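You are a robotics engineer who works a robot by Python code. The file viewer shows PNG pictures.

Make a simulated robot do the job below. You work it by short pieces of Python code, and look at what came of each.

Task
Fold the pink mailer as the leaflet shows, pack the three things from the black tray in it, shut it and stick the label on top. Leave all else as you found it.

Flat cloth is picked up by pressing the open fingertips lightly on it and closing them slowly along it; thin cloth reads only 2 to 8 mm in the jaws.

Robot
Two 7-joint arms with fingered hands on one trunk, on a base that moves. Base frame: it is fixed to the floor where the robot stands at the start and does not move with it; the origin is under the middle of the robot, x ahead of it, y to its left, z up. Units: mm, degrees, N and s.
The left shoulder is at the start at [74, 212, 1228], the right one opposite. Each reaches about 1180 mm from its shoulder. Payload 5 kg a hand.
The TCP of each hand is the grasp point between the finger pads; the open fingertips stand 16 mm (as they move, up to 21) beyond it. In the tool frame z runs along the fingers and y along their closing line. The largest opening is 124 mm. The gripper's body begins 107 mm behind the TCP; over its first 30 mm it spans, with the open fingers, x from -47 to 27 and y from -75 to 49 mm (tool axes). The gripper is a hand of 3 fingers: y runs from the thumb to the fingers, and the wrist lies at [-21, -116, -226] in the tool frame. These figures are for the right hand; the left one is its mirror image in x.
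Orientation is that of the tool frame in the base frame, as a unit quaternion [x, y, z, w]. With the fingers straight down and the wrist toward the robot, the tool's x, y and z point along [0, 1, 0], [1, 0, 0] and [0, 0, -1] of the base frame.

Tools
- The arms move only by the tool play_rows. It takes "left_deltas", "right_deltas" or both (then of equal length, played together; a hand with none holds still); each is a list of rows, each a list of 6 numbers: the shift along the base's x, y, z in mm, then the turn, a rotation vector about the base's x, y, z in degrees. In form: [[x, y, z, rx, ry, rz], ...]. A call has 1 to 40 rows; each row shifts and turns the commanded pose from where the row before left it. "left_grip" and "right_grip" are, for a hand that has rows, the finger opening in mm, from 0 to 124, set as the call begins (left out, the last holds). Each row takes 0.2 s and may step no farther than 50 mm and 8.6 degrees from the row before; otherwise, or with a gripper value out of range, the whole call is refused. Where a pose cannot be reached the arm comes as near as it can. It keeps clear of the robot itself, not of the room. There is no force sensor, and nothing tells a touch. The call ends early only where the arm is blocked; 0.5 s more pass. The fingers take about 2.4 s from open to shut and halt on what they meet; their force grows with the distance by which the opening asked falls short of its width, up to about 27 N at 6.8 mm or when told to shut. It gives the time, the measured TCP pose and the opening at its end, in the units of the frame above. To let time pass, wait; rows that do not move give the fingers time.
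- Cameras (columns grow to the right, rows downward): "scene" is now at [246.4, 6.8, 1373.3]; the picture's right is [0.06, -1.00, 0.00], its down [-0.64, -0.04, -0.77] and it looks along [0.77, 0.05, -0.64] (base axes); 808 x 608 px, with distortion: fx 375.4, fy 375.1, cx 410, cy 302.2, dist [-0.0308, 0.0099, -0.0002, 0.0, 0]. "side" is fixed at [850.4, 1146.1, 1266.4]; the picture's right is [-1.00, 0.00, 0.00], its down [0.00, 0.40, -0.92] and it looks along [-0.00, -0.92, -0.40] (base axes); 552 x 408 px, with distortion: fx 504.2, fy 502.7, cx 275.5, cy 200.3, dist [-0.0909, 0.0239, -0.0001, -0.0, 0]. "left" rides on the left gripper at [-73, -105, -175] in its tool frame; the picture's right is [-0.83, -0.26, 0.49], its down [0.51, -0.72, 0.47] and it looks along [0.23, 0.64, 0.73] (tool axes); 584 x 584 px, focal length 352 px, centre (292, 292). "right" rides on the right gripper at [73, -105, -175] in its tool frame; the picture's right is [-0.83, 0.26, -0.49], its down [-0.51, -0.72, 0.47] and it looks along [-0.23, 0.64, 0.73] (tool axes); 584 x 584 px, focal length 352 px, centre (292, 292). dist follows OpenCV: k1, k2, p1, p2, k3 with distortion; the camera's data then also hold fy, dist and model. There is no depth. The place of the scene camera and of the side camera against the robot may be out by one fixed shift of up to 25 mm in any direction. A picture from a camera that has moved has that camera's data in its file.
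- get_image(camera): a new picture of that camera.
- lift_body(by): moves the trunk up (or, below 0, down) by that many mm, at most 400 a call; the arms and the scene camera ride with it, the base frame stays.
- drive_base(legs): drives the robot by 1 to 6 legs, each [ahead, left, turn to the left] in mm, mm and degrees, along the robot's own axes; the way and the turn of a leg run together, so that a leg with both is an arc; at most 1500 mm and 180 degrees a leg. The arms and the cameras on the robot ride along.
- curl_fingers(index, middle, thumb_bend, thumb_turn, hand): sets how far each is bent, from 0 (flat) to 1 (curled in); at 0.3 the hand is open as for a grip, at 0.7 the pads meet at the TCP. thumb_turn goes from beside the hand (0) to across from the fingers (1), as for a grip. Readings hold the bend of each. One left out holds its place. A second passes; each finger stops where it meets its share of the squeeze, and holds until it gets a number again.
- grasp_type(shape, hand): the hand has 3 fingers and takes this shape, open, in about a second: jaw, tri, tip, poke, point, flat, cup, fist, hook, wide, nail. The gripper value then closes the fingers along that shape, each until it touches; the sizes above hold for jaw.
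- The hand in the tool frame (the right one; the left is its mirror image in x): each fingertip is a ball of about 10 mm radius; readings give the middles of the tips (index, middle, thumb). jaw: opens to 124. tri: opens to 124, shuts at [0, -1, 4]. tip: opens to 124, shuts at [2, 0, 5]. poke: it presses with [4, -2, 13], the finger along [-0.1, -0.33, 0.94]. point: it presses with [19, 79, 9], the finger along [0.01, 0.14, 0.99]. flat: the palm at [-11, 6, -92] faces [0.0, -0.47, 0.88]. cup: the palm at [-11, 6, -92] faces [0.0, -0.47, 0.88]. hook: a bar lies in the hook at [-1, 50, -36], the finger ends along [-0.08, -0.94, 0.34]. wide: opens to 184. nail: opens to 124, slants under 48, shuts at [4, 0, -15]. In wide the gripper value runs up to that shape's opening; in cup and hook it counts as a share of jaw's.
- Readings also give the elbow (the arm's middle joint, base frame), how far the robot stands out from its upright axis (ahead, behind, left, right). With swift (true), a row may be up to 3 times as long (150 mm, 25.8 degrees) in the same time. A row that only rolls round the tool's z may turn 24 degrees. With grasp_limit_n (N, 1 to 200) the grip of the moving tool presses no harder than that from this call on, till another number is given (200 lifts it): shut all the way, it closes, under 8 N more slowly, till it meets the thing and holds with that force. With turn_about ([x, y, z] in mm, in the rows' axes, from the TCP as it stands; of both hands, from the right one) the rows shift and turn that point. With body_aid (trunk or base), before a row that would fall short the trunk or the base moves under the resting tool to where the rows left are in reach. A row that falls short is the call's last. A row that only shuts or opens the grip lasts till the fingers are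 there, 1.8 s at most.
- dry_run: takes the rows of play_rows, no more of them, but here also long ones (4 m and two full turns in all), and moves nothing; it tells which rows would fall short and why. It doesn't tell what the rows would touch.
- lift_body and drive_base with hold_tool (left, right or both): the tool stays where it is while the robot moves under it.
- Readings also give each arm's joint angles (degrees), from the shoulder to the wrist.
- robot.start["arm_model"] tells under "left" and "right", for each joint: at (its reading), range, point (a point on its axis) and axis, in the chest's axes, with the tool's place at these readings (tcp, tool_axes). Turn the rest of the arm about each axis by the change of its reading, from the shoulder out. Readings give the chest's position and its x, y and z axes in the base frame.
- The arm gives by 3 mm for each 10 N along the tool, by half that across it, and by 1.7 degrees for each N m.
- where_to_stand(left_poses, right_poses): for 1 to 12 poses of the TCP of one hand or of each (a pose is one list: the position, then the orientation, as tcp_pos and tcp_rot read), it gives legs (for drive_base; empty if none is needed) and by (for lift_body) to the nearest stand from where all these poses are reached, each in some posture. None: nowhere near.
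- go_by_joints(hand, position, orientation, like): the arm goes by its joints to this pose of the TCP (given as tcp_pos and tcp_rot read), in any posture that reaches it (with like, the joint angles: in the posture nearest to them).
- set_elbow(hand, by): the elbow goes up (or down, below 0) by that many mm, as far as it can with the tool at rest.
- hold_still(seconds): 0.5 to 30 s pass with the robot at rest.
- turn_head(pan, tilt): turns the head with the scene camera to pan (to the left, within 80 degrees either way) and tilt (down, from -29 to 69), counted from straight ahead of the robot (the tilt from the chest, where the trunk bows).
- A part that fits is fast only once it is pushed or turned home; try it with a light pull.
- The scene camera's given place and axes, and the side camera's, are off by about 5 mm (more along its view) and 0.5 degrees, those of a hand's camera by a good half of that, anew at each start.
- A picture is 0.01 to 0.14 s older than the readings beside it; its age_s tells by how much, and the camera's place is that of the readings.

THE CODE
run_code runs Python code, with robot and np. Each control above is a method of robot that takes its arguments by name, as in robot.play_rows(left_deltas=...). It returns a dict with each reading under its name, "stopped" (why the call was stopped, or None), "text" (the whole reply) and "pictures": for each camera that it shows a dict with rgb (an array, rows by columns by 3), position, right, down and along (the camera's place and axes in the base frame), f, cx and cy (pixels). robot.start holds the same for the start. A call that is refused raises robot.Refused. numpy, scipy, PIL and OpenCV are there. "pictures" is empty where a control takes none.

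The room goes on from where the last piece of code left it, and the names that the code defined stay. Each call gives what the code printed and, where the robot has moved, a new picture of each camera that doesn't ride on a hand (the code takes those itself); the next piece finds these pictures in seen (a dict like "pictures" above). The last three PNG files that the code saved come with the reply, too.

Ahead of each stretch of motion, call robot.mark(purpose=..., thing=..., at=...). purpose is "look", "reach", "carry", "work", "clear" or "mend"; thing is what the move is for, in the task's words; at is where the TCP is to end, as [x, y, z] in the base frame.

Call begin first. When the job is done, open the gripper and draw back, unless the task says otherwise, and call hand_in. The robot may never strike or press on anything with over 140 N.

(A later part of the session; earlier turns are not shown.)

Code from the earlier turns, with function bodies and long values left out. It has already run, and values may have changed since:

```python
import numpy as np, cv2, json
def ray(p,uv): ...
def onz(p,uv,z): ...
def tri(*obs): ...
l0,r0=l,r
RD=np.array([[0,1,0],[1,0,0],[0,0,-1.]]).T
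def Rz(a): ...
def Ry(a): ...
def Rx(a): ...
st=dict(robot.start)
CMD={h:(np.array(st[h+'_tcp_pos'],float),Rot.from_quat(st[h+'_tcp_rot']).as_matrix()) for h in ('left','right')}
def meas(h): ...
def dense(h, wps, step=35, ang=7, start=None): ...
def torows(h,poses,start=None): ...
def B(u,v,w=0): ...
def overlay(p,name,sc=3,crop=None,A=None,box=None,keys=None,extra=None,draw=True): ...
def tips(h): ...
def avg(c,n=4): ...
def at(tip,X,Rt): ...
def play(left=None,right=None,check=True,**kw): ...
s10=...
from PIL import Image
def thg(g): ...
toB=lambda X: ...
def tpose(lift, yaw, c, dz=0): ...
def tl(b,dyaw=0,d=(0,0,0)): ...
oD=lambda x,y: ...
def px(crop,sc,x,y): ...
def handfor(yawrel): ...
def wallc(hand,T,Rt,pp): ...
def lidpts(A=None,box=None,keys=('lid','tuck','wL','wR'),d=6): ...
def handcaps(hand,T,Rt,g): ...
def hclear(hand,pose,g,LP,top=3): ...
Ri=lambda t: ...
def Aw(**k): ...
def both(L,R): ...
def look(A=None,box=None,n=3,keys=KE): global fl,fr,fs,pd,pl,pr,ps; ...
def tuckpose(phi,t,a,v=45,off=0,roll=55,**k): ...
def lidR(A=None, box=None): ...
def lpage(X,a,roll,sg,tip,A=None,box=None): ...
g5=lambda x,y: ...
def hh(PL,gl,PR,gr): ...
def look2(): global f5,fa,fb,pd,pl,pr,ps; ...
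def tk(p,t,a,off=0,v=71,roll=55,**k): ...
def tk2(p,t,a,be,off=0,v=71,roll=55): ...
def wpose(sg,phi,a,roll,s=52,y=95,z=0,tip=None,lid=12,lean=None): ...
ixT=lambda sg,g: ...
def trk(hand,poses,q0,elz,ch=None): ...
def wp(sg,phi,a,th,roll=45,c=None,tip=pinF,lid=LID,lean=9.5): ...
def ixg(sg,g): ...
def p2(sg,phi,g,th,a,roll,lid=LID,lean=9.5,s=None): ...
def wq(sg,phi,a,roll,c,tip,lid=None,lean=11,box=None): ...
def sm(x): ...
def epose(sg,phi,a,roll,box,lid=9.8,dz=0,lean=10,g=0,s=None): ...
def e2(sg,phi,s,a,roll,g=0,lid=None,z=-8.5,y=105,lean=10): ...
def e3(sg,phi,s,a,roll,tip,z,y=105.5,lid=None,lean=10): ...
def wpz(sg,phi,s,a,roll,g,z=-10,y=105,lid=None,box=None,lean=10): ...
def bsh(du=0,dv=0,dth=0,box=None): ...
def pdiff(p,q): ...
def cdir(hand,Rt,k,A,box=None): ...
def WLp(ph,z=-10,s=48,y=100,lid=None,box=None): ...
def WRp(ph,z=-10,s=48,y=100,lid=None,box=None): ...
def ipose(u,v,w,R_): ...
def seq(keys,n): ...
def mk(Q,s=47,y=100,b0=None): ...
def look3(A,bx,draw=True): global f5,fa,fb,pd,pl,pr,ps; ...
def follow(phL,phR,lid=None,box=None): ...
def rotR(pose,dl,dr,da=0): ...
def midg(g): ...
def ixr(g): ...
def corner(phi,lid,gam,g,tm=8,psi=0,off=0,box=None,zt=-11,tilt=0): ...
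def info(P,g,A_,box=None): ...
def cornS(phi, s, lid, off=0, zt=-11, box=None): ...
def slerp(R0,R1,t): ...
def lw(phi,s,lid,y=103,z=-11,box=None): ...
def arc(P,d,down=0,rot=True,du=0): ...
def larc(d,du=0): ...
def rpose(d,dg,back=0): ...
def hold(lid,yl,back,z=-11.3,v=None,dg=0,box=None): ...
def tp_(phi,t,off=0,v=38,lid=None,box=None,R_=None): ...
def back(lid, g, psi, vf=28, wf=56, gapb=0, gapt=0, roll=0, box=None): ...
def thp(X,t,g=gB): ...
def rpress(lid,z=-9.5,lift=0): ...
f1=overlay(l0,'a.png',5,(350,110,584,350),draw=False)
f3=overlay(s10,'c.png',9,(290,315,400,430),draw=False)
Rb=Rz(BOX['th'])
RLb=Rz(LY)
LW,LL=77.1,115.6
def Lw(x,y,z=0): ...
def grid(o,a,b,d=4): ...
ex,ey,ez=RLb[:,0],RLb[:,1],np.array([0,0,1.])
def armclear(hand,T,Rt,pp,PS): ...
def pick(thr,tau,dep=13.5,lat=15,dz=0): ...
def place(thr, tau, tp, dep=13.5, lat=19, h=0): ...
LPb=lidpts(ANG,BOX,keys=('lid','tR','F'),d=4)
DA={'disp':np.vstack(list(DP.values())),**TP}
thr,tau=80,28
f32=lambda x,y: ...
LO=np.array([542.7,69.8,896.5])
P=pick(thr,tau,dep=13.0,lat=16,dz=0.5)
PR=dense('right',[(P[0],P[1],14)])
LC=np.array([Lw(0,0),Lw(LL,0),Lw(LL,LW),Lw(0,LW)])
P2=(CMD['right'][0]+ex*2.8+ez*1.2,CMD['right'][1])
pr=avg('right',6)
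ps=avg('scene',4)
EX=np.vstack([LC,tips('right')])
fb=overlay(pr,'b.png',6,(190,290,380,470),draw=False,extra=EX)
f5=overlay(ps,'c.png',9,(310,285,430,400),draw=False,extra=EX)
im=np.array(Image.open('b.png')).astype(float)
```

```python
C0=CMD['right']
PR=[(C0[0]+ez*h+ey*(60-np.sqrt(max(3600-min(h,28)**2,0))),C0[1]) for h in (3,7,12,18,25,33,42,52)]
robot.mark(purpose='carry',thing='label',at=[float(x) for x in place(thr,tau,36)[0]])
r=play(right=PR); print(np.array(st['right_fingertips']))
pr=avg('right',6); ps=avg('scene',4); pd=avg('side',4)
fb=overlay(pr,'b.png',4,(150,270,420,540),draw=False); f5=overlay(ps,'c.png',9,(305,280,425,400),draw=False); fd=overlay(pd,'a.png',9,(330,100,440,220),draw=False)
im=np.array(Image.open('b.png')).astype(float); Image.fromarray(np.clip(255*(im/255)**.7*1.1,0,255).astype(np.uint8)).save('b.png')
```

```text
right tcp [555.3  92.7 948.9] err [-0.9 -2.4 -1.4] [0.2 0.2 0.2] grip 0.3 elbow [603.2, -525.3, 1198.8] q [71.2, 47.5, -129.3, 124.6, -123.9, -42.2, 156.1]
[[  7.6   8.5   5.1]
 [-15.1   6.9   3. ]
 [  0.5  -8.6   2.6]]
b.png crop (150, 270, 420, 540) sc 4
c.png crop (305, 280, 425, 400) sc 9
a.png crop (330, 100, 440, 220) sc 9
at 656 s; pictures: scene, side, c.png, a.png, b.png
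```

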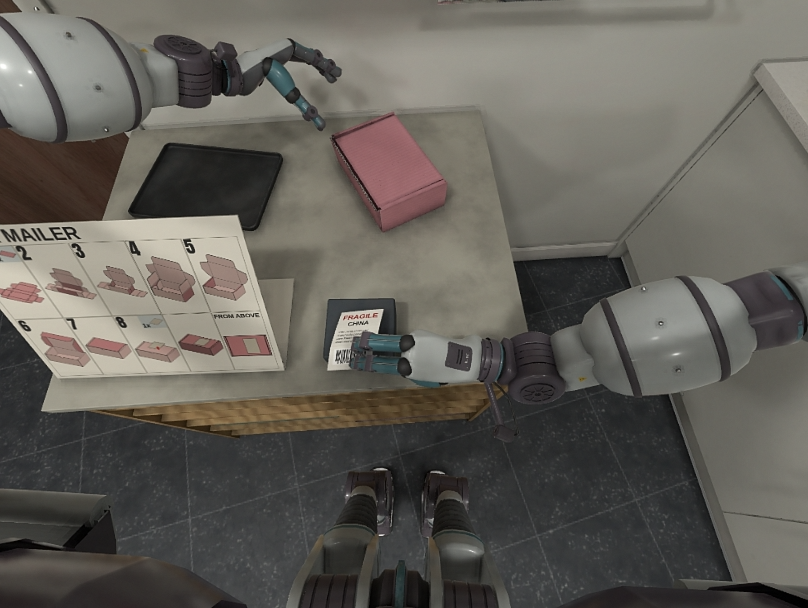

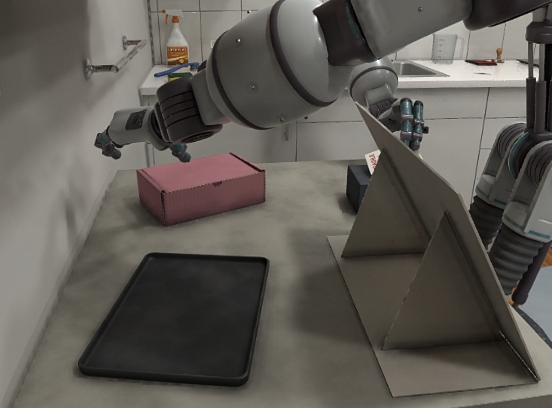

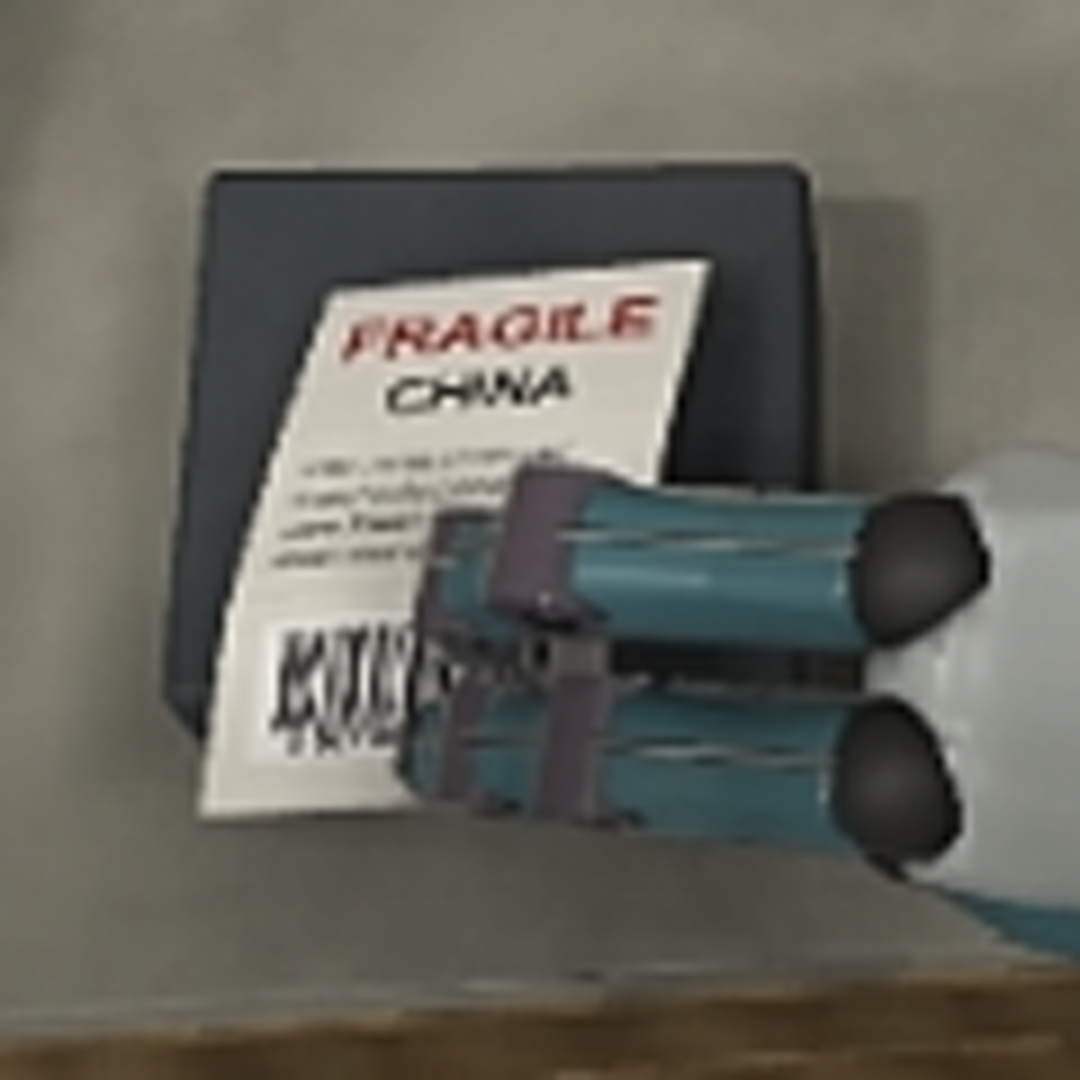

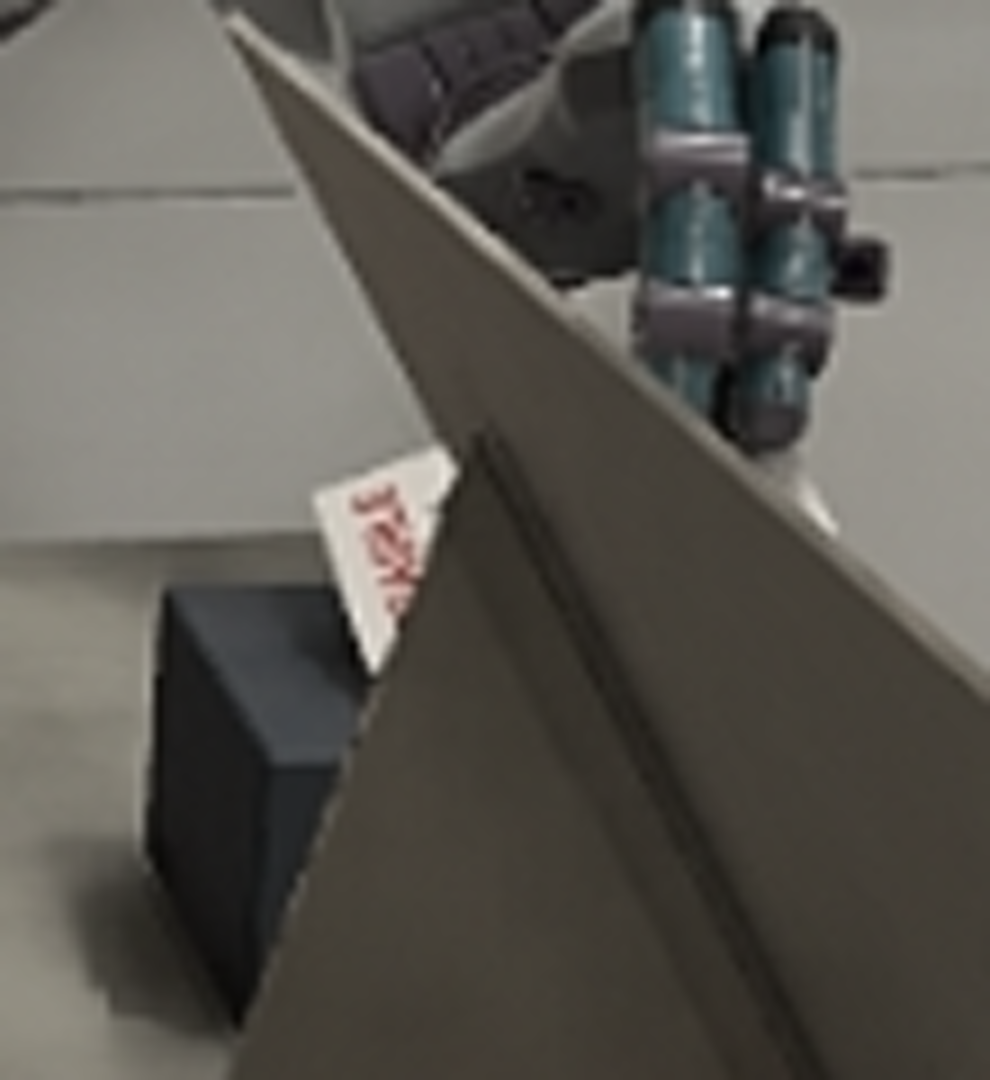

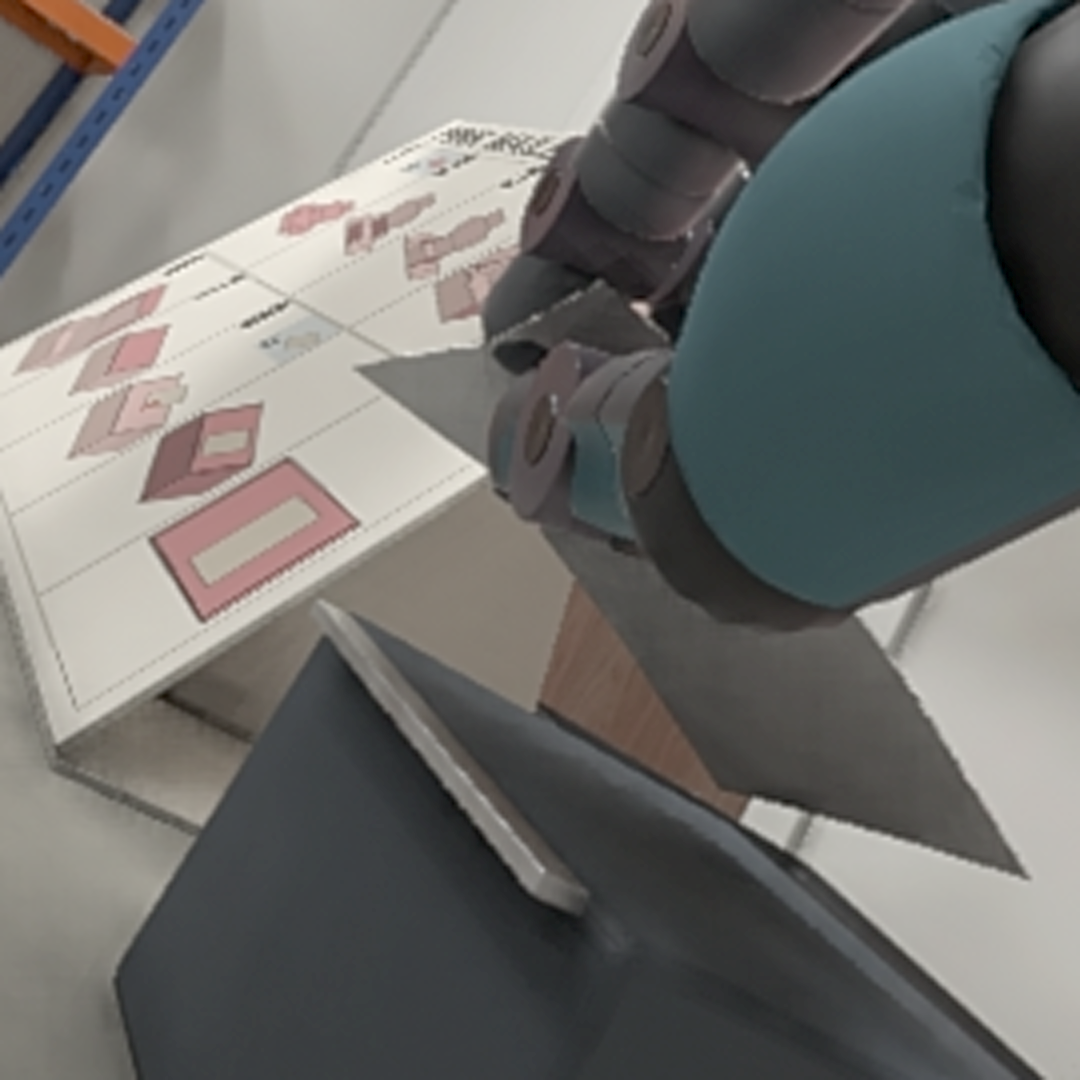

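```python
cr=lambda x,y:tuple(np.array(fb(x,y))-np.array([2.5,3.5]))
T_,R_=meas('right'); LH={}
for k,ob in (('NL',[(ps,f5(198,820)),(pr,cr(355,368))]),('FL',[(ps,f5(330,293)),(pr,cr(722,788))]),('FR',[(ps,f5(712,260)),(pr,cr(1030,880))])):
    X,e=tri(*ob); LH[k]=R_.T@(X-T_); print(k,X,e,(RLb.T@(X-LO)).round(1),LH[k].round(1))
print(tri((ps,f5(712,260)),(pd,fd(312,493))))
print(np.linalg.norm(LH['NL']-LH['FL']),np.linalg.norm(LH['FR']-LH['FL']))
o,v=ray(pr,cr(600,282)); NLw=T_+R_@LH['NL']
for t in np.arange(170,240,5): 
    X=o+v*t
    if abs(np.linalg.norm(X-NLw)-LW)<3: print('NR',(RLb.T@(X-LO)).round(1),(R_.T@(X-T_)).round(1),np.linalg.norm(X-NLw))
print((RLb.T@(tips('right')-LO).T).T)
```

```text
NL [538.7 150.2 932.9] [1.8, 1.8] [ 1.2 80.5 36.4] [22.7 13.1 56.1]
FL [648.3 146.3 904. ] [1.2, 1.2] [110.3  69.5   7.5] [-84.2 -17.5  78.4]
FR [650.7  71.6 923.2] [1.0, 1.0] [107.9  -5.2  26.7] [-94.6 -35.3   4. ]
(array([649.6,  72.3, 923.5]), [0.2, 0.2])
113.41331491496041 77.16534196127174
NR [ 1.3  8.9 64.1] [  9.6   4.2 -19. ] 76.80727106788109
[[ 7.4 31.6 57. ]
 [29.4 25.6 58.3]
 [14.  20.4 43.6]]
at 656 s; pictures: none, as the robot has not moved
```

```python
def lidw(u): return 76-(78.8-u)*np.tan(np.radians(1.9))
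def lplace(sl,h=0,uf=61,vc=-18,wt=0,LHh=None):
    H=LHh or LH
    wv=H['FL']-H['FR']; wv/=np.linalg.norm(wv); c=H['FL']-H['NL']; c-=wv*(c@wv); c/=np.linalg.norm(c)
    Fh=np.array([c,wv,np.cross(c,wv)]).T
    Rt=Rb@Rx(-wt)@Ry(sl)@Fh.T
    return at((H['FL']+H['FR'])/2,B(uf,vc,lidw(uf)+h),Rt)
midL=np.array([15.8,10.5,4.5])
def pin(u,v,h=0,a=20,roll=30,lean=5): return at(midL,B(u,v,lidw(u)+10.5+h),Rb@Ry(-lean)@Rz(a)@Rx(-roll)@RD)
for sl,wt in ((32,0),(38,0),(44,0),(32,5),(38,5)):
    Q_=lplace(sl,wt=wt); o2=trk('right',dense('right',[Q_]),st['right_joint angles'],None)[-1]
    print(sl,wt,toB(Q_[0]).round(0),o2[0].round(0),round(o2[1]),armclear('right',*Q_,o2[2],DA),hclear('right',Q_,0,LPb,2),o2[2][5].round(0),hh(pin(48,-5),4,Q_,0))
for a,roll,lean in ((20,30,5),(30,35,5),(10,35,5),(20,40,0)):
    Q_=pin(48,-5,a=a,roll=roll,lean=lean); o2=trk('left',dense('left',[Q_]),st['left_joint angles'],None)[-1]
    print(a,roll,lean,o2[0].round(0),round(o2[1]),o2[3],hh(Q_,4,lplace(38),0),[toB(Q_[0]+Q_[1]@t).round(0).tolist() for t in (np.array([-8.3,10,5]),thg(2))])
```

```text
32 0 [-21. -40. 132.] [  59.   29. -101.   95.  -73.  -73.  139.] 0 {'disp': (30, 'wrist'), 'table': (20, 'wrist')} [(16.3, 'th1', 'tR'), (21.1, 'th1', 'lid')] [746. -14. 899.] (1, 'th1', 'mid3')
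38 0 [-14. -40. 140.] [  59.   30. -101.   97.  -70.  -74.  143.] 0 {'disp': (31, 'wrist'), 'table': (31, 'wrist')} [(26.1, 'th1', 'tR'), (30.7, 'th1', 'lid')] [746. -15. 910.] (0, 'th1', 'ix3')
44 0 [ -7. -40. 148.] [  59.   31. -100.   98.  -66.  -74.  147.] 0 {'disp': (35, 'wrist'), 'table': (43, 'wrist')} [(35.5, 'th1', 'tR'), (39.8, 'th1', 'lid')] [747. -16. 921.] (1, 'th1', 'ix3')
32 5 [-21. -34. 134.] [  60.   30. -100.   98.  -67.  -70.  135.] 0 {'disp': (33, 'wrist'), 'table': (44, 'wrist')} [(24.4, 'th1', 'tR'), (28.4, 'th1', 'lid')] [747. -13. 922.] (-4, 'th1', 'mid3')
38 5 [-14. -34. 142.] [ 60.  31. -99.  99. -64. -70. 138.] 0 {'disp': (38, 'wrist'), 'table': (55, 'wrist')} [(34.2, 'th1', 'tR'), (38.0, 'th1', 'lid')] [748. -14. 933.] (-6, 'th1', 'ix3')
20 30 5 [  83.   38. -102.   79.  -51.   28.  160.] 0 {'leaf': (101, 'bulb'), 'shelf': (109, 'bulb')} (0, 'th1', 'ix3') [[54.0, -25.0, 98.0], [31.0, -25.0, 92.0]]
30 35 5 [  83.   40. -104.   82.  -48.   19.  168.] 0 {'leaf': (87, 'bulb')} (-4, 'th1', 'ix3') [[56.0, -23.0, 100.0], [34.0, -27.0, 94.0]]
10 35 5 [  81.   34. -100.   69.  -37.   42.  143.] 0 {'leaf': (96, 'upper'), 'shelf': (102, 'bulb')} (13, 'th1', 'ix3') [[50.0, -25.0, 99.0], [28.0, -21.0, 93.0]]
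20 40 0 [  82.   36. -101.   73.  -40.   36.  157.] 0 {'leaf': (100, 'upper'), 'shelf': (105, 'bulb')} (9, 'th1', 'ix3') [[54.0, -23.0, 101.0], [31.0, -24.0, 96.0]]
at 656 s; pictures: none, as the robot has not moved
```

```python
ps=avg('scene',3); pr=avg('right',3); pl=avg('left',3)
T,R=meas('right')
LHall=dict(LH); LHall['NR']=np.array([9.6,4.2,-19.])
Wc=np.array([T+R@LHall[k] for k in ['NL','FL','FR','NR']])
print(Wc)
overlay(ps,'s.png',sc=1.6,crop=(0,0,808,608),extra=Wc)
overlay(pr,'r.png',sc=1.6,crop=(0,0,584,584),extra=Wc,draw=False)
overlay(pl,'l.png',sc=1.6,crop=(0,0,584,584))
print(st['right_fingertips'], st.get('right_opening'), [k for k in st])
```

```text
[[538.7 150.2 932.9]
 [648.3 146.3 904. ]
 [650.7  71.6 923.2]
 [543.5  78.7 960.6]]
s.png crop (0, 0, 808, 608) sc 1.6
r.png crop (0, 0, 584, 584) sc 1.6
l.png crop (0, 0, 584, 584) sc 1.6
[[7.6, 8.5, 5.1], [-15.1, 6.9, 3.0], [0.5, -8.6, 2.6]] None ['stopped', 'text', 'time_s', 'left_tcp_pos', 'left_tcp_rot', 'left_grip_width', 'left_shape', 'left_bend', 'left_fingertips', 'left_joint angles', 'left_elbow', 'right_tcp_pos', 'right_tcp_rot', 'right_grip_width', 'right_shape', 'right_bend', 'right_fingertips', 'right_joint angles', 'right_elbow', 'trunk travel left (down, up)', 'robot x, y, heading', 'stands out', 'chest position', 'chest axes', 'head pan, tilt', 'pictures', 'arm_model', "left joints allow a turn about the tool's z of", 'stopped in leg 1', "right joints allow a turn about the tool's z of", 'right hand out of reach, approached as far as the arm can', 'taken', 'stopped in row 11 (left hand)']
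at 656 s; pictures: s.png, r.png, l.png
```

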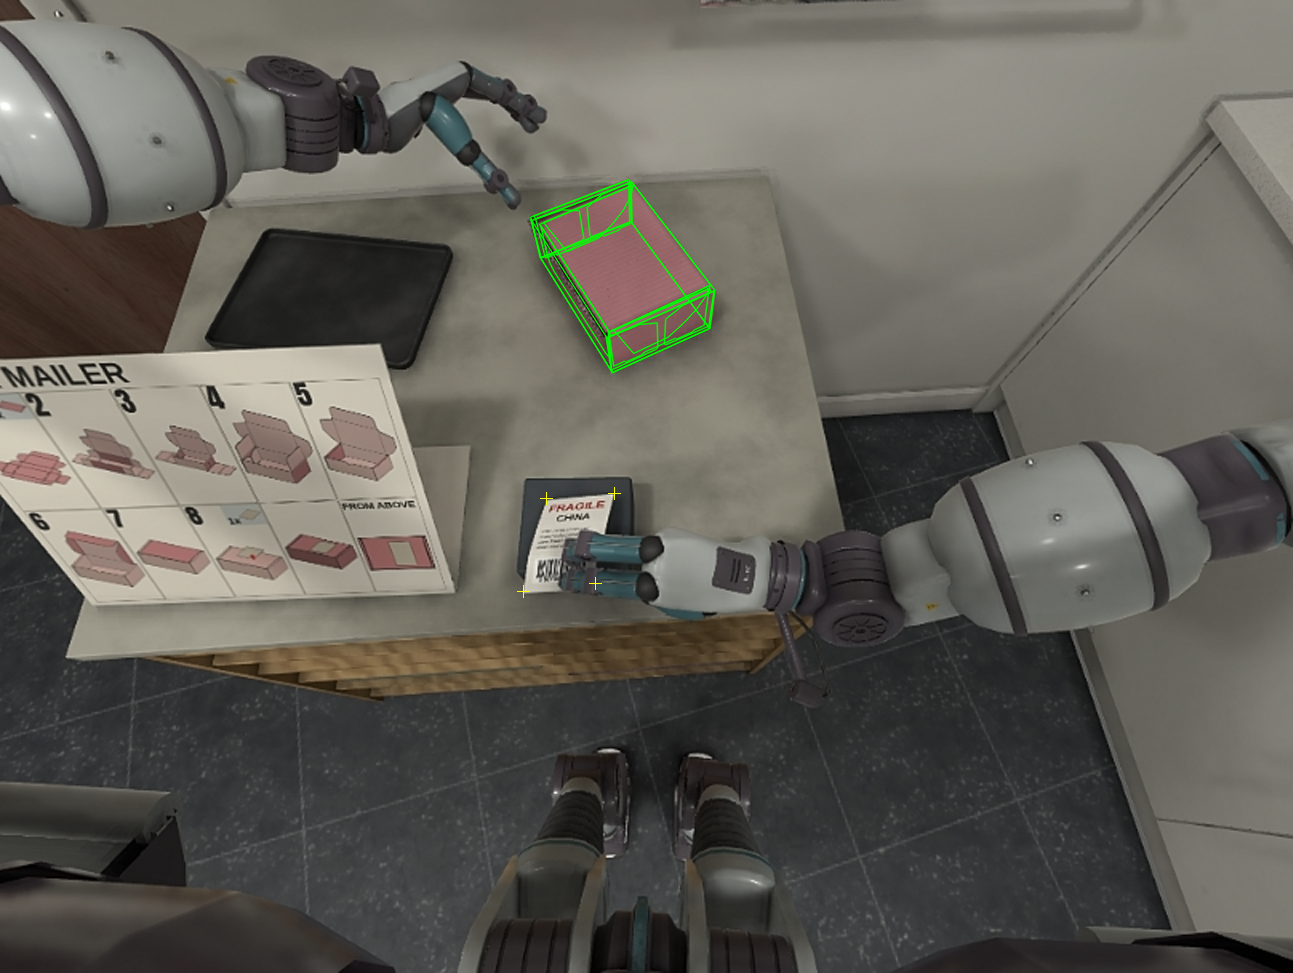

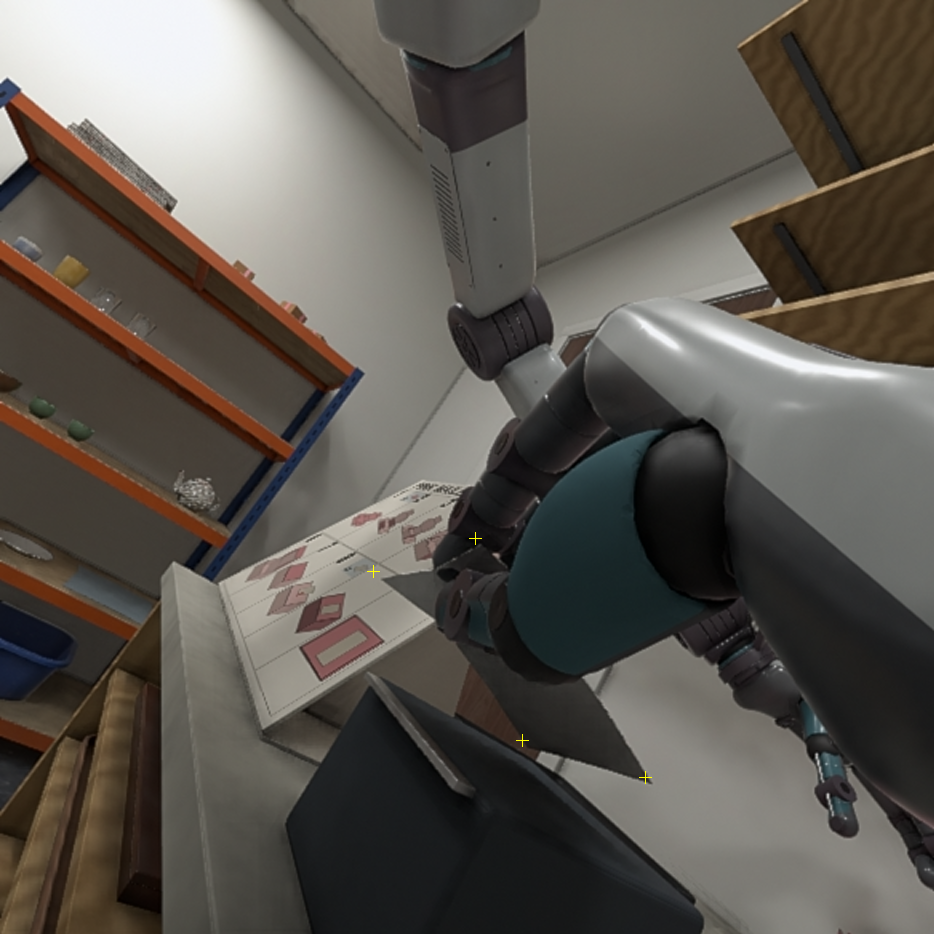

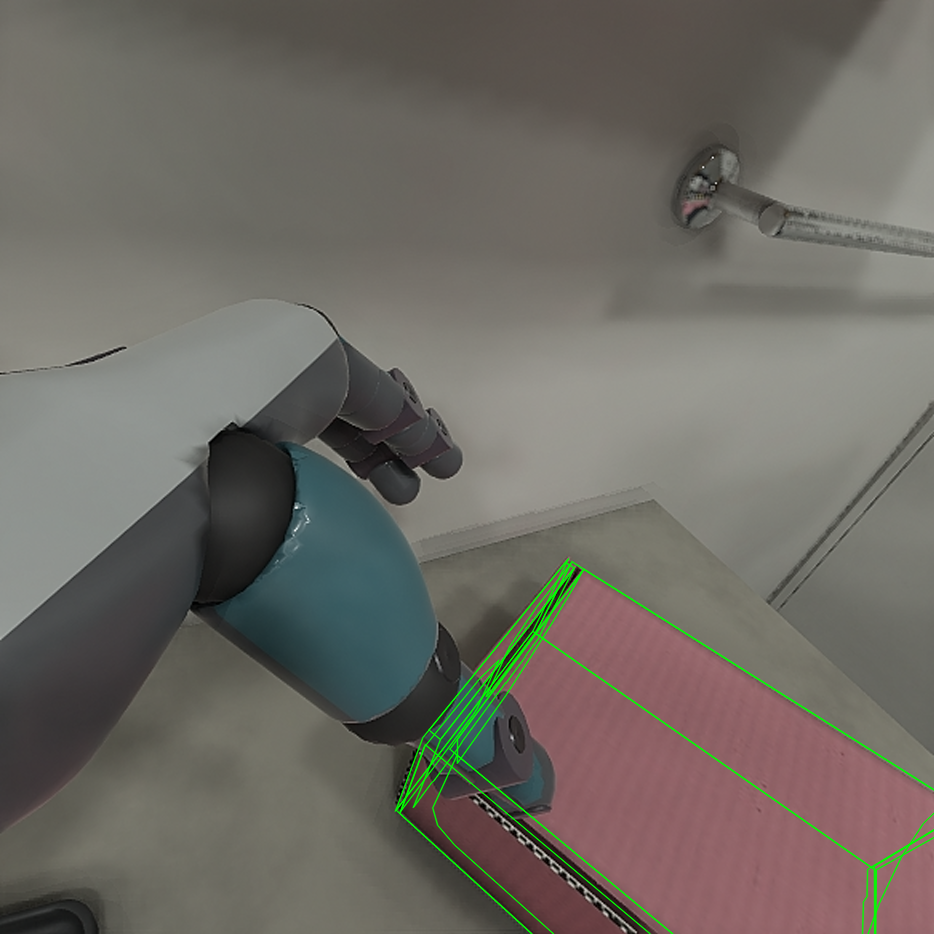

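```python
qR=st['right_joint angles']; qL=st['left_joint angles']
print(np.round(toB(meas('left')[0]),1))
for sl in (34,38,42):
  for wt in (0,5):
    PR=lplace(sl,0,wt=wt)
    t=trk('right',dense('right',[(meas('right')[0]+[0,0,40],None),(PR[0]+[0,0,30],PR[1]),PR]),qR,None)
    q,e,pp,c=t[-1]
    print(sl,wt,'TCP',np.round(toB(PR[0])),'q',np.round(q),'e',np.round(e,1),armclear('right',PR[0],PR[1],pp,DA),hclear('right',PR,0,LPb,2))
    print('    axes in box',np.round(Rb.T@PR[1],2).T.tolist())
PR=lplace(38,0)
for u,v in ((48,-5),(50,5),(50,10)):
  for a,roll,lean in ((10,35,0),(10,40,5),(20,40,5),(0,40,0),(0,45,0),(10,45,0),(10,50,0),(30,45,5)):
    PL=pin(u,v,0,a,roll,lean)
    t=trk('left',dense('left',[(PL[0]+[0,0,30],PL[1]),PL]),qL,None); q,e,pp,c=t[-1]
    print((u,v),(a,roll,lean),'hh',hh(PL,4,PR,0),hh(PL,4,PR,20),'e',np.round(e,1),np.round(q),c,hclear('left',PL,4,LPb,3))
```

```text
[-63.8 129.7 160. ]
34 0 TCP [-19. -40. 135.] q [  61.   29. -103.   96.  -70.  -75.  141.] e 0.0 {'disp': (30, 'wrist'), 'table': (24, 'wrist')} [(19.5, 'th1', 'tR'), (24.4, 'th1', 'lid')]
    axes in box [[-0.95, 0.13, 0.27], [0.3, 0.23, 0.93], [0.06, 0.96, -0.26]]
34 5 TCP [-19. -34. 137.] q [  61.   30. -102.   98.  -65.  -71.  137.] e 0.0 {'disp': (34, 'wrist'), 'table': (47, 'wrist')} [(27.7, 'th1', 'tR'), (31.7, 'th1', 'lid')]
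    axes in box [[-0.95, 0.16, 0.26], [0.3, 0.31, 0.9], [0.06, 0.94, -0.34]]
38 0 TCP [-14. -40. 140.] q [  61.   30. -103.   97.  -68.  -75.  144.] e 0.0 {'disp': (31, 'wrist'), 'table': (31, 'wrist')} [(26.1, 'th1', 'tR'), (30.7, 'th1', 'lid')]
    axes in box [[-0.93, 0.13, 0.34], [0.36, 0.23, 0.9], [0.04, 0.96, -0.26]]
38 5 TCP [-14. -34. 142.] q [  62.   31. -101.   99.  -63.  -72.  139.] e 0.0 {'disp': (38, 'wrist'), 'table': (55, 'wrist')} [(34.2, 'th1', 'tR'), (38.0, 'th1', 'lid')]
    axes in box [[-0.93, 0.16, 0.33], [0.36, 0.31, 0.88], [0.04, 0.94, -0.35]]
42 0 TCP [-10. -40. 146.] q [  61.   30. -102.   98.  -66.  -75.  146.] e 0.0 {'disp': (34, 'wrist'), 'table': (39, 'wrist')} [(32.5, 'th1', 'tR'), (36.8, 'th1', 'lid')]
    axes in box [[-0.9, 0.13, 0.4], [0.43, 0.23, 0.88], [0.02, 0.96, -0.27]]
42 5 TCP [-10. -33. 147.] q [  62.   31. -101.  100.  -61.  -72.  141.] e 0.0 {'disp': (42, 'wrist'), 'table': (62, 'wrist')} [(40.7, 'th1', 'tR'), (44.1, 'th1', 'lid')]
    axes in box [[-0.9, 0.17, 0.39], [0.43, 0.31, 0.85], [0.02, 0.94, -0.35]]
(48, -5) (10, 35, 0) hh (14, 'th1', 'ix3') (13, 'th1', 'ix3') e 0.0 [  82.   33. -100.   69.  -43.   44.  150.] {'leaf': (102, 'upper'), 'shelf': (90, 'bulb')} [(0.6, 'mid3', 'lid'), (10.3, 'th3', 'lid'), (14.2, 'ix3', 'lid')]
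(48, -5) (10, 40, 5) hh (18, 'th1', 'ix3') (19, 'th1', 'ix3') e 0.0 [  82.   33. -102.   65.  -28.   46.  138.] {'leaf': (95, 'upper'), 'shelf': (105, 'bulb')} [(0.7, 'mid3', 'lid'), (9.5, 'th3', 'lid'), (16.3, 'ix3', 'lid')]
(48, -5) (20, 40, 5) hh (9, 'th1', 'ix3') (11, 'th1', 'ix3') e 0.0 [  82.   36. -103.   73.  -28.   34.  145.] {'leaf': (100, 'fore'), 'shelf': (116, 'bulb')} [(0.7, 'mid3', 'lid'), (9.6, 'th3', 'lid'), (16.1, 'mid2', 'lid')]
(48, -5) (0, 40, 0) hh (23, 'th2', 'mid3') (25, 'th2', 'mid3') e 0.0 [ 81.  27. -99.  56. -35.  60. 139.] {'leaf': (92, 'upper'), 'shelf': (87, 'bulb')} [(0.6, 'mid3', 'lid'), (11.4, 'th3', 'lid'), (15.7, 'mid2', 'lid')]
(48, -5) (0, 45, 0) hh (26, 'th2', 'mid3') (29, 'th2', 'mid3') e 0.0 [  81.   25. -100.   50.  -30.   65.  137.] {'leaf': (86, 'upper'), 'shelf': (93, 'bulb')} [(0.6, 'mid3', 'lid'), (12.3, 'th3', 'lid'), (14.4, 'mid2', 'lid')]
(48, -5) (10, 45, 0) hh (21, 'th2', 'mid3') (23, 'th1', 'ix3') e 0.0 [  81.   30. -101.   60.  -29.   52.  144.] {'leaf': (92, 'upper'), 'shelf': (100, 'bulb')} [(0.6, 'mid3', 'lid'), (12.3, 'th3', 'lid'), (14.5, 'mid2', 'lid')]
(48, -5) (10, 50, 0) hh (24, 'th2', 'mid3') (27, 'th2', 'mid3') e 0.0 [  81.   29. -102.   56.  -23.   56.  142.] {'leaf': (86, 'upper'), 'shelf': (107, 'bulb')} [(0.7, 'mid3', 'lid'), (13.0, 'mid2', 'lid'), (13.2, 'th3', 'lid')]
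(48, -5) (30, 45, 5) hh (5, 'th1', 'ix3') (8, 'th1', 'ix3') e 0.0 [  82.   39. -106.   77.  -18.   25.  144.] {'leaf': (88, 'bulb')} [(0.7, 'mid3', 'lid'), (10.8, 'th3', 'lid'), (14.6, 'mid2', 'lid')]
(50, 5) (10, 35, 0) hh (24, 'th1', 'ix3') (22, 'th1', 'ix3') e 0.0 [ 82.  32. -99.  66. -42.  46. 149.] {'leaf': (102, 'upper'), 'shelf': (87, 'bulb')} [(0.5, 'mid3', 'lid'), (10.2, 'th3', 'lid'), (14.2, 'ix3', 'lid')]
(50, 5) (10, 40, 5) hh (28, 'th1', 'ix3') (28, 'th1', 'ix3') e 0.0 [  81.   32. -101.   63.  -28.   48.  138.] {'leaf': (94, 'upper'), 'shelf': (102, 'bulb')} [(0.6, 'mid3', 'lid'), (9.5, 'th3', 'lid'), (16.3, 'ix3', 'lid')]
(50, 5) (20, 40, 5) hh (19, 'th1', 'ix3') (19, 'th1', 'ix3') e 0.0 [  82.   36. -103.   71.  -28.   35.  144.] {'leaf': (99, 'upper'), 'shelf': (112, 'bulb')} [(0.6, 'mid3', 'lid'), (9.7, 'th3', 'lid'), (16.1, 'mid2', 'lid')]
(50, 5) (0, 40, 0) hh (32, 'th2', 'mid3') (34, 'th2', 'mid3') e 0.0 [ 81.  26. -99.  53. -35.  62. 138.] {'leaf': (92, 'upper'), 'shelf': (85, 'bulb')} [(0.5, 'mid3', 'lid'), (11.3, 'th3', 'lid'), (15.7, 'mid2', 'lid')]
(50, 5) (0, 45, 0) hh (34, 'th2', 'mid3') (36, 'th2', 'mid3') e 0.0 [  81.   24. -100.   47.  -30.   67.  137.] {'leaf': (85, 'upper'), 'shelf': (92, 'bulb')} [(0.5, 'mid3', 'lid'), (12.3, 'th3', 'lid'), (14.4, 'mid2', 'lid')]
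(50, 5) (10, 45, 0) hh (30, 'th2', 'mid3') (32, 'th2', 'mid3') e 0.0 [  81.   29. -101.   58.  -29.   54.  143.] {'leaf': (91, 'upper'), 'shelf': (98, 'bulb')} [(0.5, 'mid3', 'lid'), (12.3, 'th3', 'lid'), (14.5, 'mid2', 'lid')]
(50, 5) (10, 50, 0) hh (32, 'th2', 'mid3') (35, 'th2', 'mid3') e 0.0 [  81.   28. -102.   53.  -23.   58.  141.] {'leaf': (84, 'upper'), 'shelf': (105, 'bulb')} [(0.6, 'mid3', 'lid'), (13.1, 'mid2', 'lid'), (13.2, 'th3', 'lid')]
(50, 5) (30, 45, 5) hh (14, 'th1', 'ix3') (16, 'th1', 'ix3') e 0.0 [  82.   38. -106.   75.  -18.   27.  144.] {'leaf': (92, 'fore')} [(0.7, 'mid3', 'lid'), (10.8, 'th3', 'lid'), (14.7, 'mid2', 'lid')]
(50, 10) (10, 35, 0) hh (28, 'th2', 'mid3') (27, 'th1', 'ix3') e 0.0 [ 82.  32. -99.  65. -42.  46. 149.] {'leaf': (101, 'upper'), 'shelf': (86, 'bulb')} [(0.5, 'mid3', 'lid'), (10.2, 'th3', 'lid'), (14.2, 'ix3', 'lid')]
(50, 10) (10, 40, 5) hh (32, 'th2', 'mid3') (33, 'th1', 'ix3') e 0.0 [  81.   32. -101.   62.  -28.   48.  137.] {'leaf': (93, 'upper'), 'shelf': (101, 'bulb')} [(0.7, 'mid3', 'lid'), (9.5, 'th3', 'lid'), (16.3, 'ix3', 'lid')]
(50, 10) (20, 40, 5) hh (24, 'th1', 'ix3') (24, 'th1', 'ix3') e 0.0 [  82.   35. -103.   70.  -27.   36.  144.] {'leaf': (99, 'upper'), 'shelf': (111, 'bulb')} [(0.7, 'mid3', 'lid'), (9.7, 'th3', 'lid'), (16.2, 'mid2', 'lid')]
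(50, 10) (0, 40, 0) hh (36, 'th2', 'mid3') (38, 'th2', 'mid3') e 0.0 [ 81.  25. -99.  51. -35.  62. 137.] {'leaf': (91, 'upper'), 'shelf': (84, 'bulb')} [(0.5, 'mid3', 'lid'), (11.4, 'th3', 'lid'), (15.7, 'mid2', 'lid')]
(50, 10) (0, 45, 0) hh (39, 'th2', 'mid3') (40, 'th2', 'mid3') e 0.0 [  81.   23. -100.   45.  -29.   68.  136.] {'leaf': (85, 'upper'), 'shelf': (91, 'bulb')} [(0.5, 'mid3', 'lid'), (12.4, 'th3', 'lid'), (14.4, 'mid2', 'lid')]
(50, 10) (10, 45, 0) hh (34, 'th2', 'mid3') (36, 'th2', 'mid3') e 0.0 [  81.   29. -101.   57.  -29.   54.  143.] {'leaf': (90, 'upper'), 'shelf': (97, 'bulb')} [(0.6, 'mid3', 'lid'), (12.3, 'th3', 'lid'), (14.6, 'mid2', 'lid')]
(50, 10) (10, 50, 0) hh (36, 'th2', 'mid3') (39, 'th2', 'mid3') e 0.0 [  81.   27. -102.   52.  -23.   59.  141.] {'leaf': (84, 'upper'), 'shelf': (104, 'bulb')} [(0.6, 'mid3', 'lid'), (13.1, 'mid2', 'lid'), (13.2, 'th3', 'lid')]
(50, 10) (30, 45, 5) hh (19, 'th1', 'ix3') (20, 'th1', 'ix3') e 0.0 [  82.   38. -106.   74.  -17.   27.  144.] {'leaf': (92, 'fore')} [(0.7, 'mid3', 'lid'), (10.7, 'th3', 'lid'), (14.7, 'mid2', 'lid')]
at 656 s; pictures: none, as the robot has not moved
```

```python
from scipy.interpolate import CubicSpline
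def labW(P): return np.array([P[0]+P[1]@LHall[k] for k in ['NL','FL','FR','NR']])
T0,R0=CMD['right']
PH=lplace(38,14,wt=2)
ts=np.array([0,.12,.5,.88,1])
pts=np.array([T0,T0+[22,-6,32],(T0+PH[0])/2+[0,-12,52],PH[0]+[-22,-2,24],PH[0]])
cs=CubicSpline(ts,pts)
n=20
ss=np.linspace(0,1,n+1)[1:]; ss=ss-np.sin(2*np.pi*ss)/(2*np.pi)*.55
pathR=[(cs(s),slerp(R0,PH[1],float(np.clip((s-.03)/.92,0,1)))) for s in ss]
t=trk('right',pathR,qR,None)
for P,(q,e,pp,c) in zip(pathR,t):
    print(np.round(P[0]),np.round(q),round(float(e),1),armclear('right',P[0],P[1],pp,DA),'lowest',labW(P)[:,2].min().round(),hclear('right',P,0,LPb,1))
rows=np.array(torows('right',pathR)); print(np.linalg.norm(rows[:,:3],axis=1).round(),np.linalg.norm(rows[:,3:],axis=1).round(1))
# left wait pose
PLw=pin(50,62,45,5,45,0)
print(np.round(toB(PLw[0])),hh(PLw,4,PH,0))
t=trk('left',dense('left',[PLw]),qL,None); print([(np.round(q),c) for q,e,pp,c in t][-1])
cp=PLw[0]+PLw[1]@np.array([-73,-105,-175.]); 
ax=PLw[1]@np.array([[-.83,-.26,.49],[.51,-.72,.47],[.23,.64,.73]]).T
for X in labW(PH): d=(X-cp)@ax; print(np.round(toB(X)),np.round(292+352*d[:2]/d[2]))
```

```text
[558.  94. 958.] [  72.   48. -129.  126. -123.  -41.  156.] 0.0 {'disp': (95, 'palm'), 'table': (83, 'wrist')} lowest 913.0 [(296.0, 'mid3', 'F')]
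[562.  93. 965.] [  72.   48. -129.  126. -121.  -42.  154.] 0.0 {'disp': (101, 'palm'), 'table': (89, 'wrist')} lowest 920.0 [(294.2, 'mid3', 'F')]
[568.  91. 973.] [  72.   49. -129.  127. -118.  -43.  152.] 0.0 {'disp': (108, 'palm'), 'table': (94, 'wrist')} lowest 928.0 [(290.3, 'mid3', 'F')]
[577.  89. 982.] [  73.   49. -129.  128. -115.  -45.  150.] 0.0 {'disp': (115, 'palm'), 'table': (98, 'wrist')} lowest 936.0 [(283.5, 'mid3', 'F')]
[592.  87. 990.] [  73.   49. -129.  128. -112.  -47.  148.] 0.0 {'disp': (122, 'palm'), 'table': (102, 'wrist')} lowest 945.0 [(272.4, 'mid3', 'F')]
[613.  85. 998.] [  73.   49. -128.  128. -108.  -49.  146.] 0.0 {'disp': (128, 'palm'), 'table': (105, 'wrist')} lowest 952.0 [(255.6, 'mid3', 'tR')]
[ 642.   83. 1005.] [  73.   49. -126.  128. -104.  -51.  145.] 0.0 {'disp': (133, 'palm'), 'table': (106, 'wrist')} lowest 958.0 [(232.6, 'mid3', 'tR')]
[ 678.   82. 1010.] [  72.   49. -124.  126.  -99.  -54.  145.] 0.0 {'disp': (130, 'cam'), 'table': (106, 'wrist')} lowest 962.0 [(204.1, 'mid3', 'tR')]
[ 720.   81. 1014.] [  71.   48. -120.  124.  -95.  -56.  144.] 0.0 {'disp': (112, 'cam'), 'table': (104, 'wrist')} lowest 963.0 [(172.8, 'mid3', 'tR')]
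[ 765.   81. 1016.] [  69.   47. -117.  121.  -90.  -58.  144.] 0.0 {'disp': (99, 'cam'), 'table': (101, 'wrist')} lowest 964.0 [(142.1, 'th3', 'tR')]
[ 811.   81. 1017.] [  68.   45. -113.  118.  -85.  -59.  143.] 0.0 {'disp': (90, 'cam'), 'table': (99, 'wrist')} lowest 963.0 [(114.8, 'th3', 'tR')]
[ 853.   83. 1017.] [  67.   43. -109.  115.  -80.  -61.  143.] 0.0 {'disp': (81, 'cam'), 'table': (96, 'wrist')} lowest 961.0 [(99.3, 'th3', 'tR')]
[ 889.   84. 1015.] [  65.   40. -106.  112.  -76.  -63.  142.] 0.0 {'disp': (74, 'cam'), 'table': (93, 'wrist')} lowest 956.0 [(94.6, 'th3', 'tR')]
[ 917.   86. 1011.] [  65.   38. -104.  109.  -72.  -65.  141.] 0.0 {'disp': (69, 'cam'), 'table': (88, 'wrist')} lowest 951.0 [(82.7, 'th1', 'tR')]
[ 939.   87. 1006.] [  64.   36. -103.  106.  -70.  -68.  140.] 0.0 {'disp': (69, 'cam'), 'table': (83, 'wrist')} lowest 943.0 [(72.8, 'th1', 'tR')]
[ 953.   88. 1000.] [  63.   34. -102.  104.  -67.  -70.  140.] 0.0 {'disp': (59, 'wrist'), 'table': (77, 'wrist')} lowest 936.0 [(65.6, 'th1', 'tR')]
[963.  89. 994.] [  63.   32. -102.  103.  -66.  -72.  139.] 0.0 {'disp': (49, 'wrist'), 'table': (72, 'wrist')} lowest 928.0 [(59.6, 'th1', 'tR')]
[969.  90. 988.] [  63.   31. -102.  101.  -65.  -74.  139.] 0.0 {'disp': (40, 'wrist'), 'table': (66, 'wrist')} lowest 921.0 [(54.0, 'th1', 'tR')]
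[972.  90. 982.] [  62.   31. -102.  100.  -65.  -74.  140.] 0.0 {'disp': (39, 'wrist'), 'table': (60, 'wrist')} lowest 915.0 [(48.6, 'th1', 'tR')]
[974.  90. 977.] [  62.   30. -103.   99.  -65.  -74.  141.] 0.0 {'disp': (38, 'wrist'), 'table': (55, 'wrist')} lowest 910.0 [(43.3, 'th1', 'tR')]
[ 8.  8. 10. 13. 17. 23. 30. 36. 42. 45. 45. 42. 36. 29. 22. 16. 11.  8.  7.  6.] [0.  1.4 2.3 2.8 3.4 4.  4.6 5.1 5.5 5.7 5.7 5.5 5.1 4.6 4.  3.4 2.8 2.1 0.  0. ]
[ 40.  53. 145.] (66, 'th3', 'mid3')
(array([ 81.,  23., -92.,  40., -34.,  71., 141.]), {'leaf': (94, 'upper'), 'shelf': (59, 'bulb'), 'rail': (111, 'palm')})
[-28.  23. 158.] [381. 473.]
[61. 21. 88.] [307. 381.]
[ 61. -57.  91.] [394. 376.]
[-23. -53. 168.] [511. 438.]
at 656 s; pictures: none, as the robot has not moved
```

```python
TL0,RL0=CMD['left']
pathL=[(TL0+(PLw[0]-TL0)*s,slerp(RL0,PLw[1],float(s))) for s in ss]
print(min(hclear('left',P,max(4,110-i*9),LPb,1) for i,P in enumerate(pathL)), min(hh(a,max(4,110-i*9),b,0) for i,(a,b) in enumerate(zip(pathL,pathR))))
t=trk('left',pathL,qL,None); print(min(c.get('shelf',(999,))[0] for q,e,pp,c in t),max(e for q,e,pp,c in t))
```

```text
[(45.5, 'mid3', 'lid')] (66, 'th3', 'mid3')
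59 8.491964187638729e-08
at 656 s; pictures: none, as the robot has not moved
```

```python
robot.mark(purpose='carry',thing='label',at=np.round(PH[0]).tolist())
r=play(left=pathL,right=pathR,lg=4)
ps=avg('scene',4); pr=avg('right',3); pl=avg('left',3); pd=avg('side',4)
Wc=labW(meas('right'))
ms=overlay(ps,'s.png',sc=8,crop=(310,90,470,250),extra=Wc,keys=['lid'])
mr=overlay(pr,'r.png',sc=2,crop=(0,0,584,584),extra=Wc,keys=['lid'])
ml=overlay(pl,'l.png',sc=3,crop=(184,184,584,584),extra=Wc,keys=['lid'])
print(st['right_fingertips'])
```

```text
left tcp [1079.1   94.4  966.6] err [-0.8  2.5  0.1] [ 0.1  0.2 -0.1] grip 5.4 elbow [749.6, 382.6, 1277.0] q [86.7, 22.3, -108.8, 40.8, -18.6, 68.2, 135.8]
right tcp [975.8  88.  976.1] err [ 1.5 -2.3 -0.7] [ 0.3 -0.1  0.2] grip 0.3 elbow [621.5, -411.1, 1087.2] q [56.0, 31.6, -94.1, 99.4, -69.3, -68.2, 139.0]
s.png crop (310, 90, 470, 250) sc 8
r.png crop (0, 0, 584, 584) sc 2
l.png crop (184, 184, 584, 584) sc 3
[[8.1, 8.1, 4.2], [-14.2, 6.9, 5.1], [0.5, -8.6, 2.6]]
at 661 s; pictures: scene, side, s.png, r.png, l.png
```

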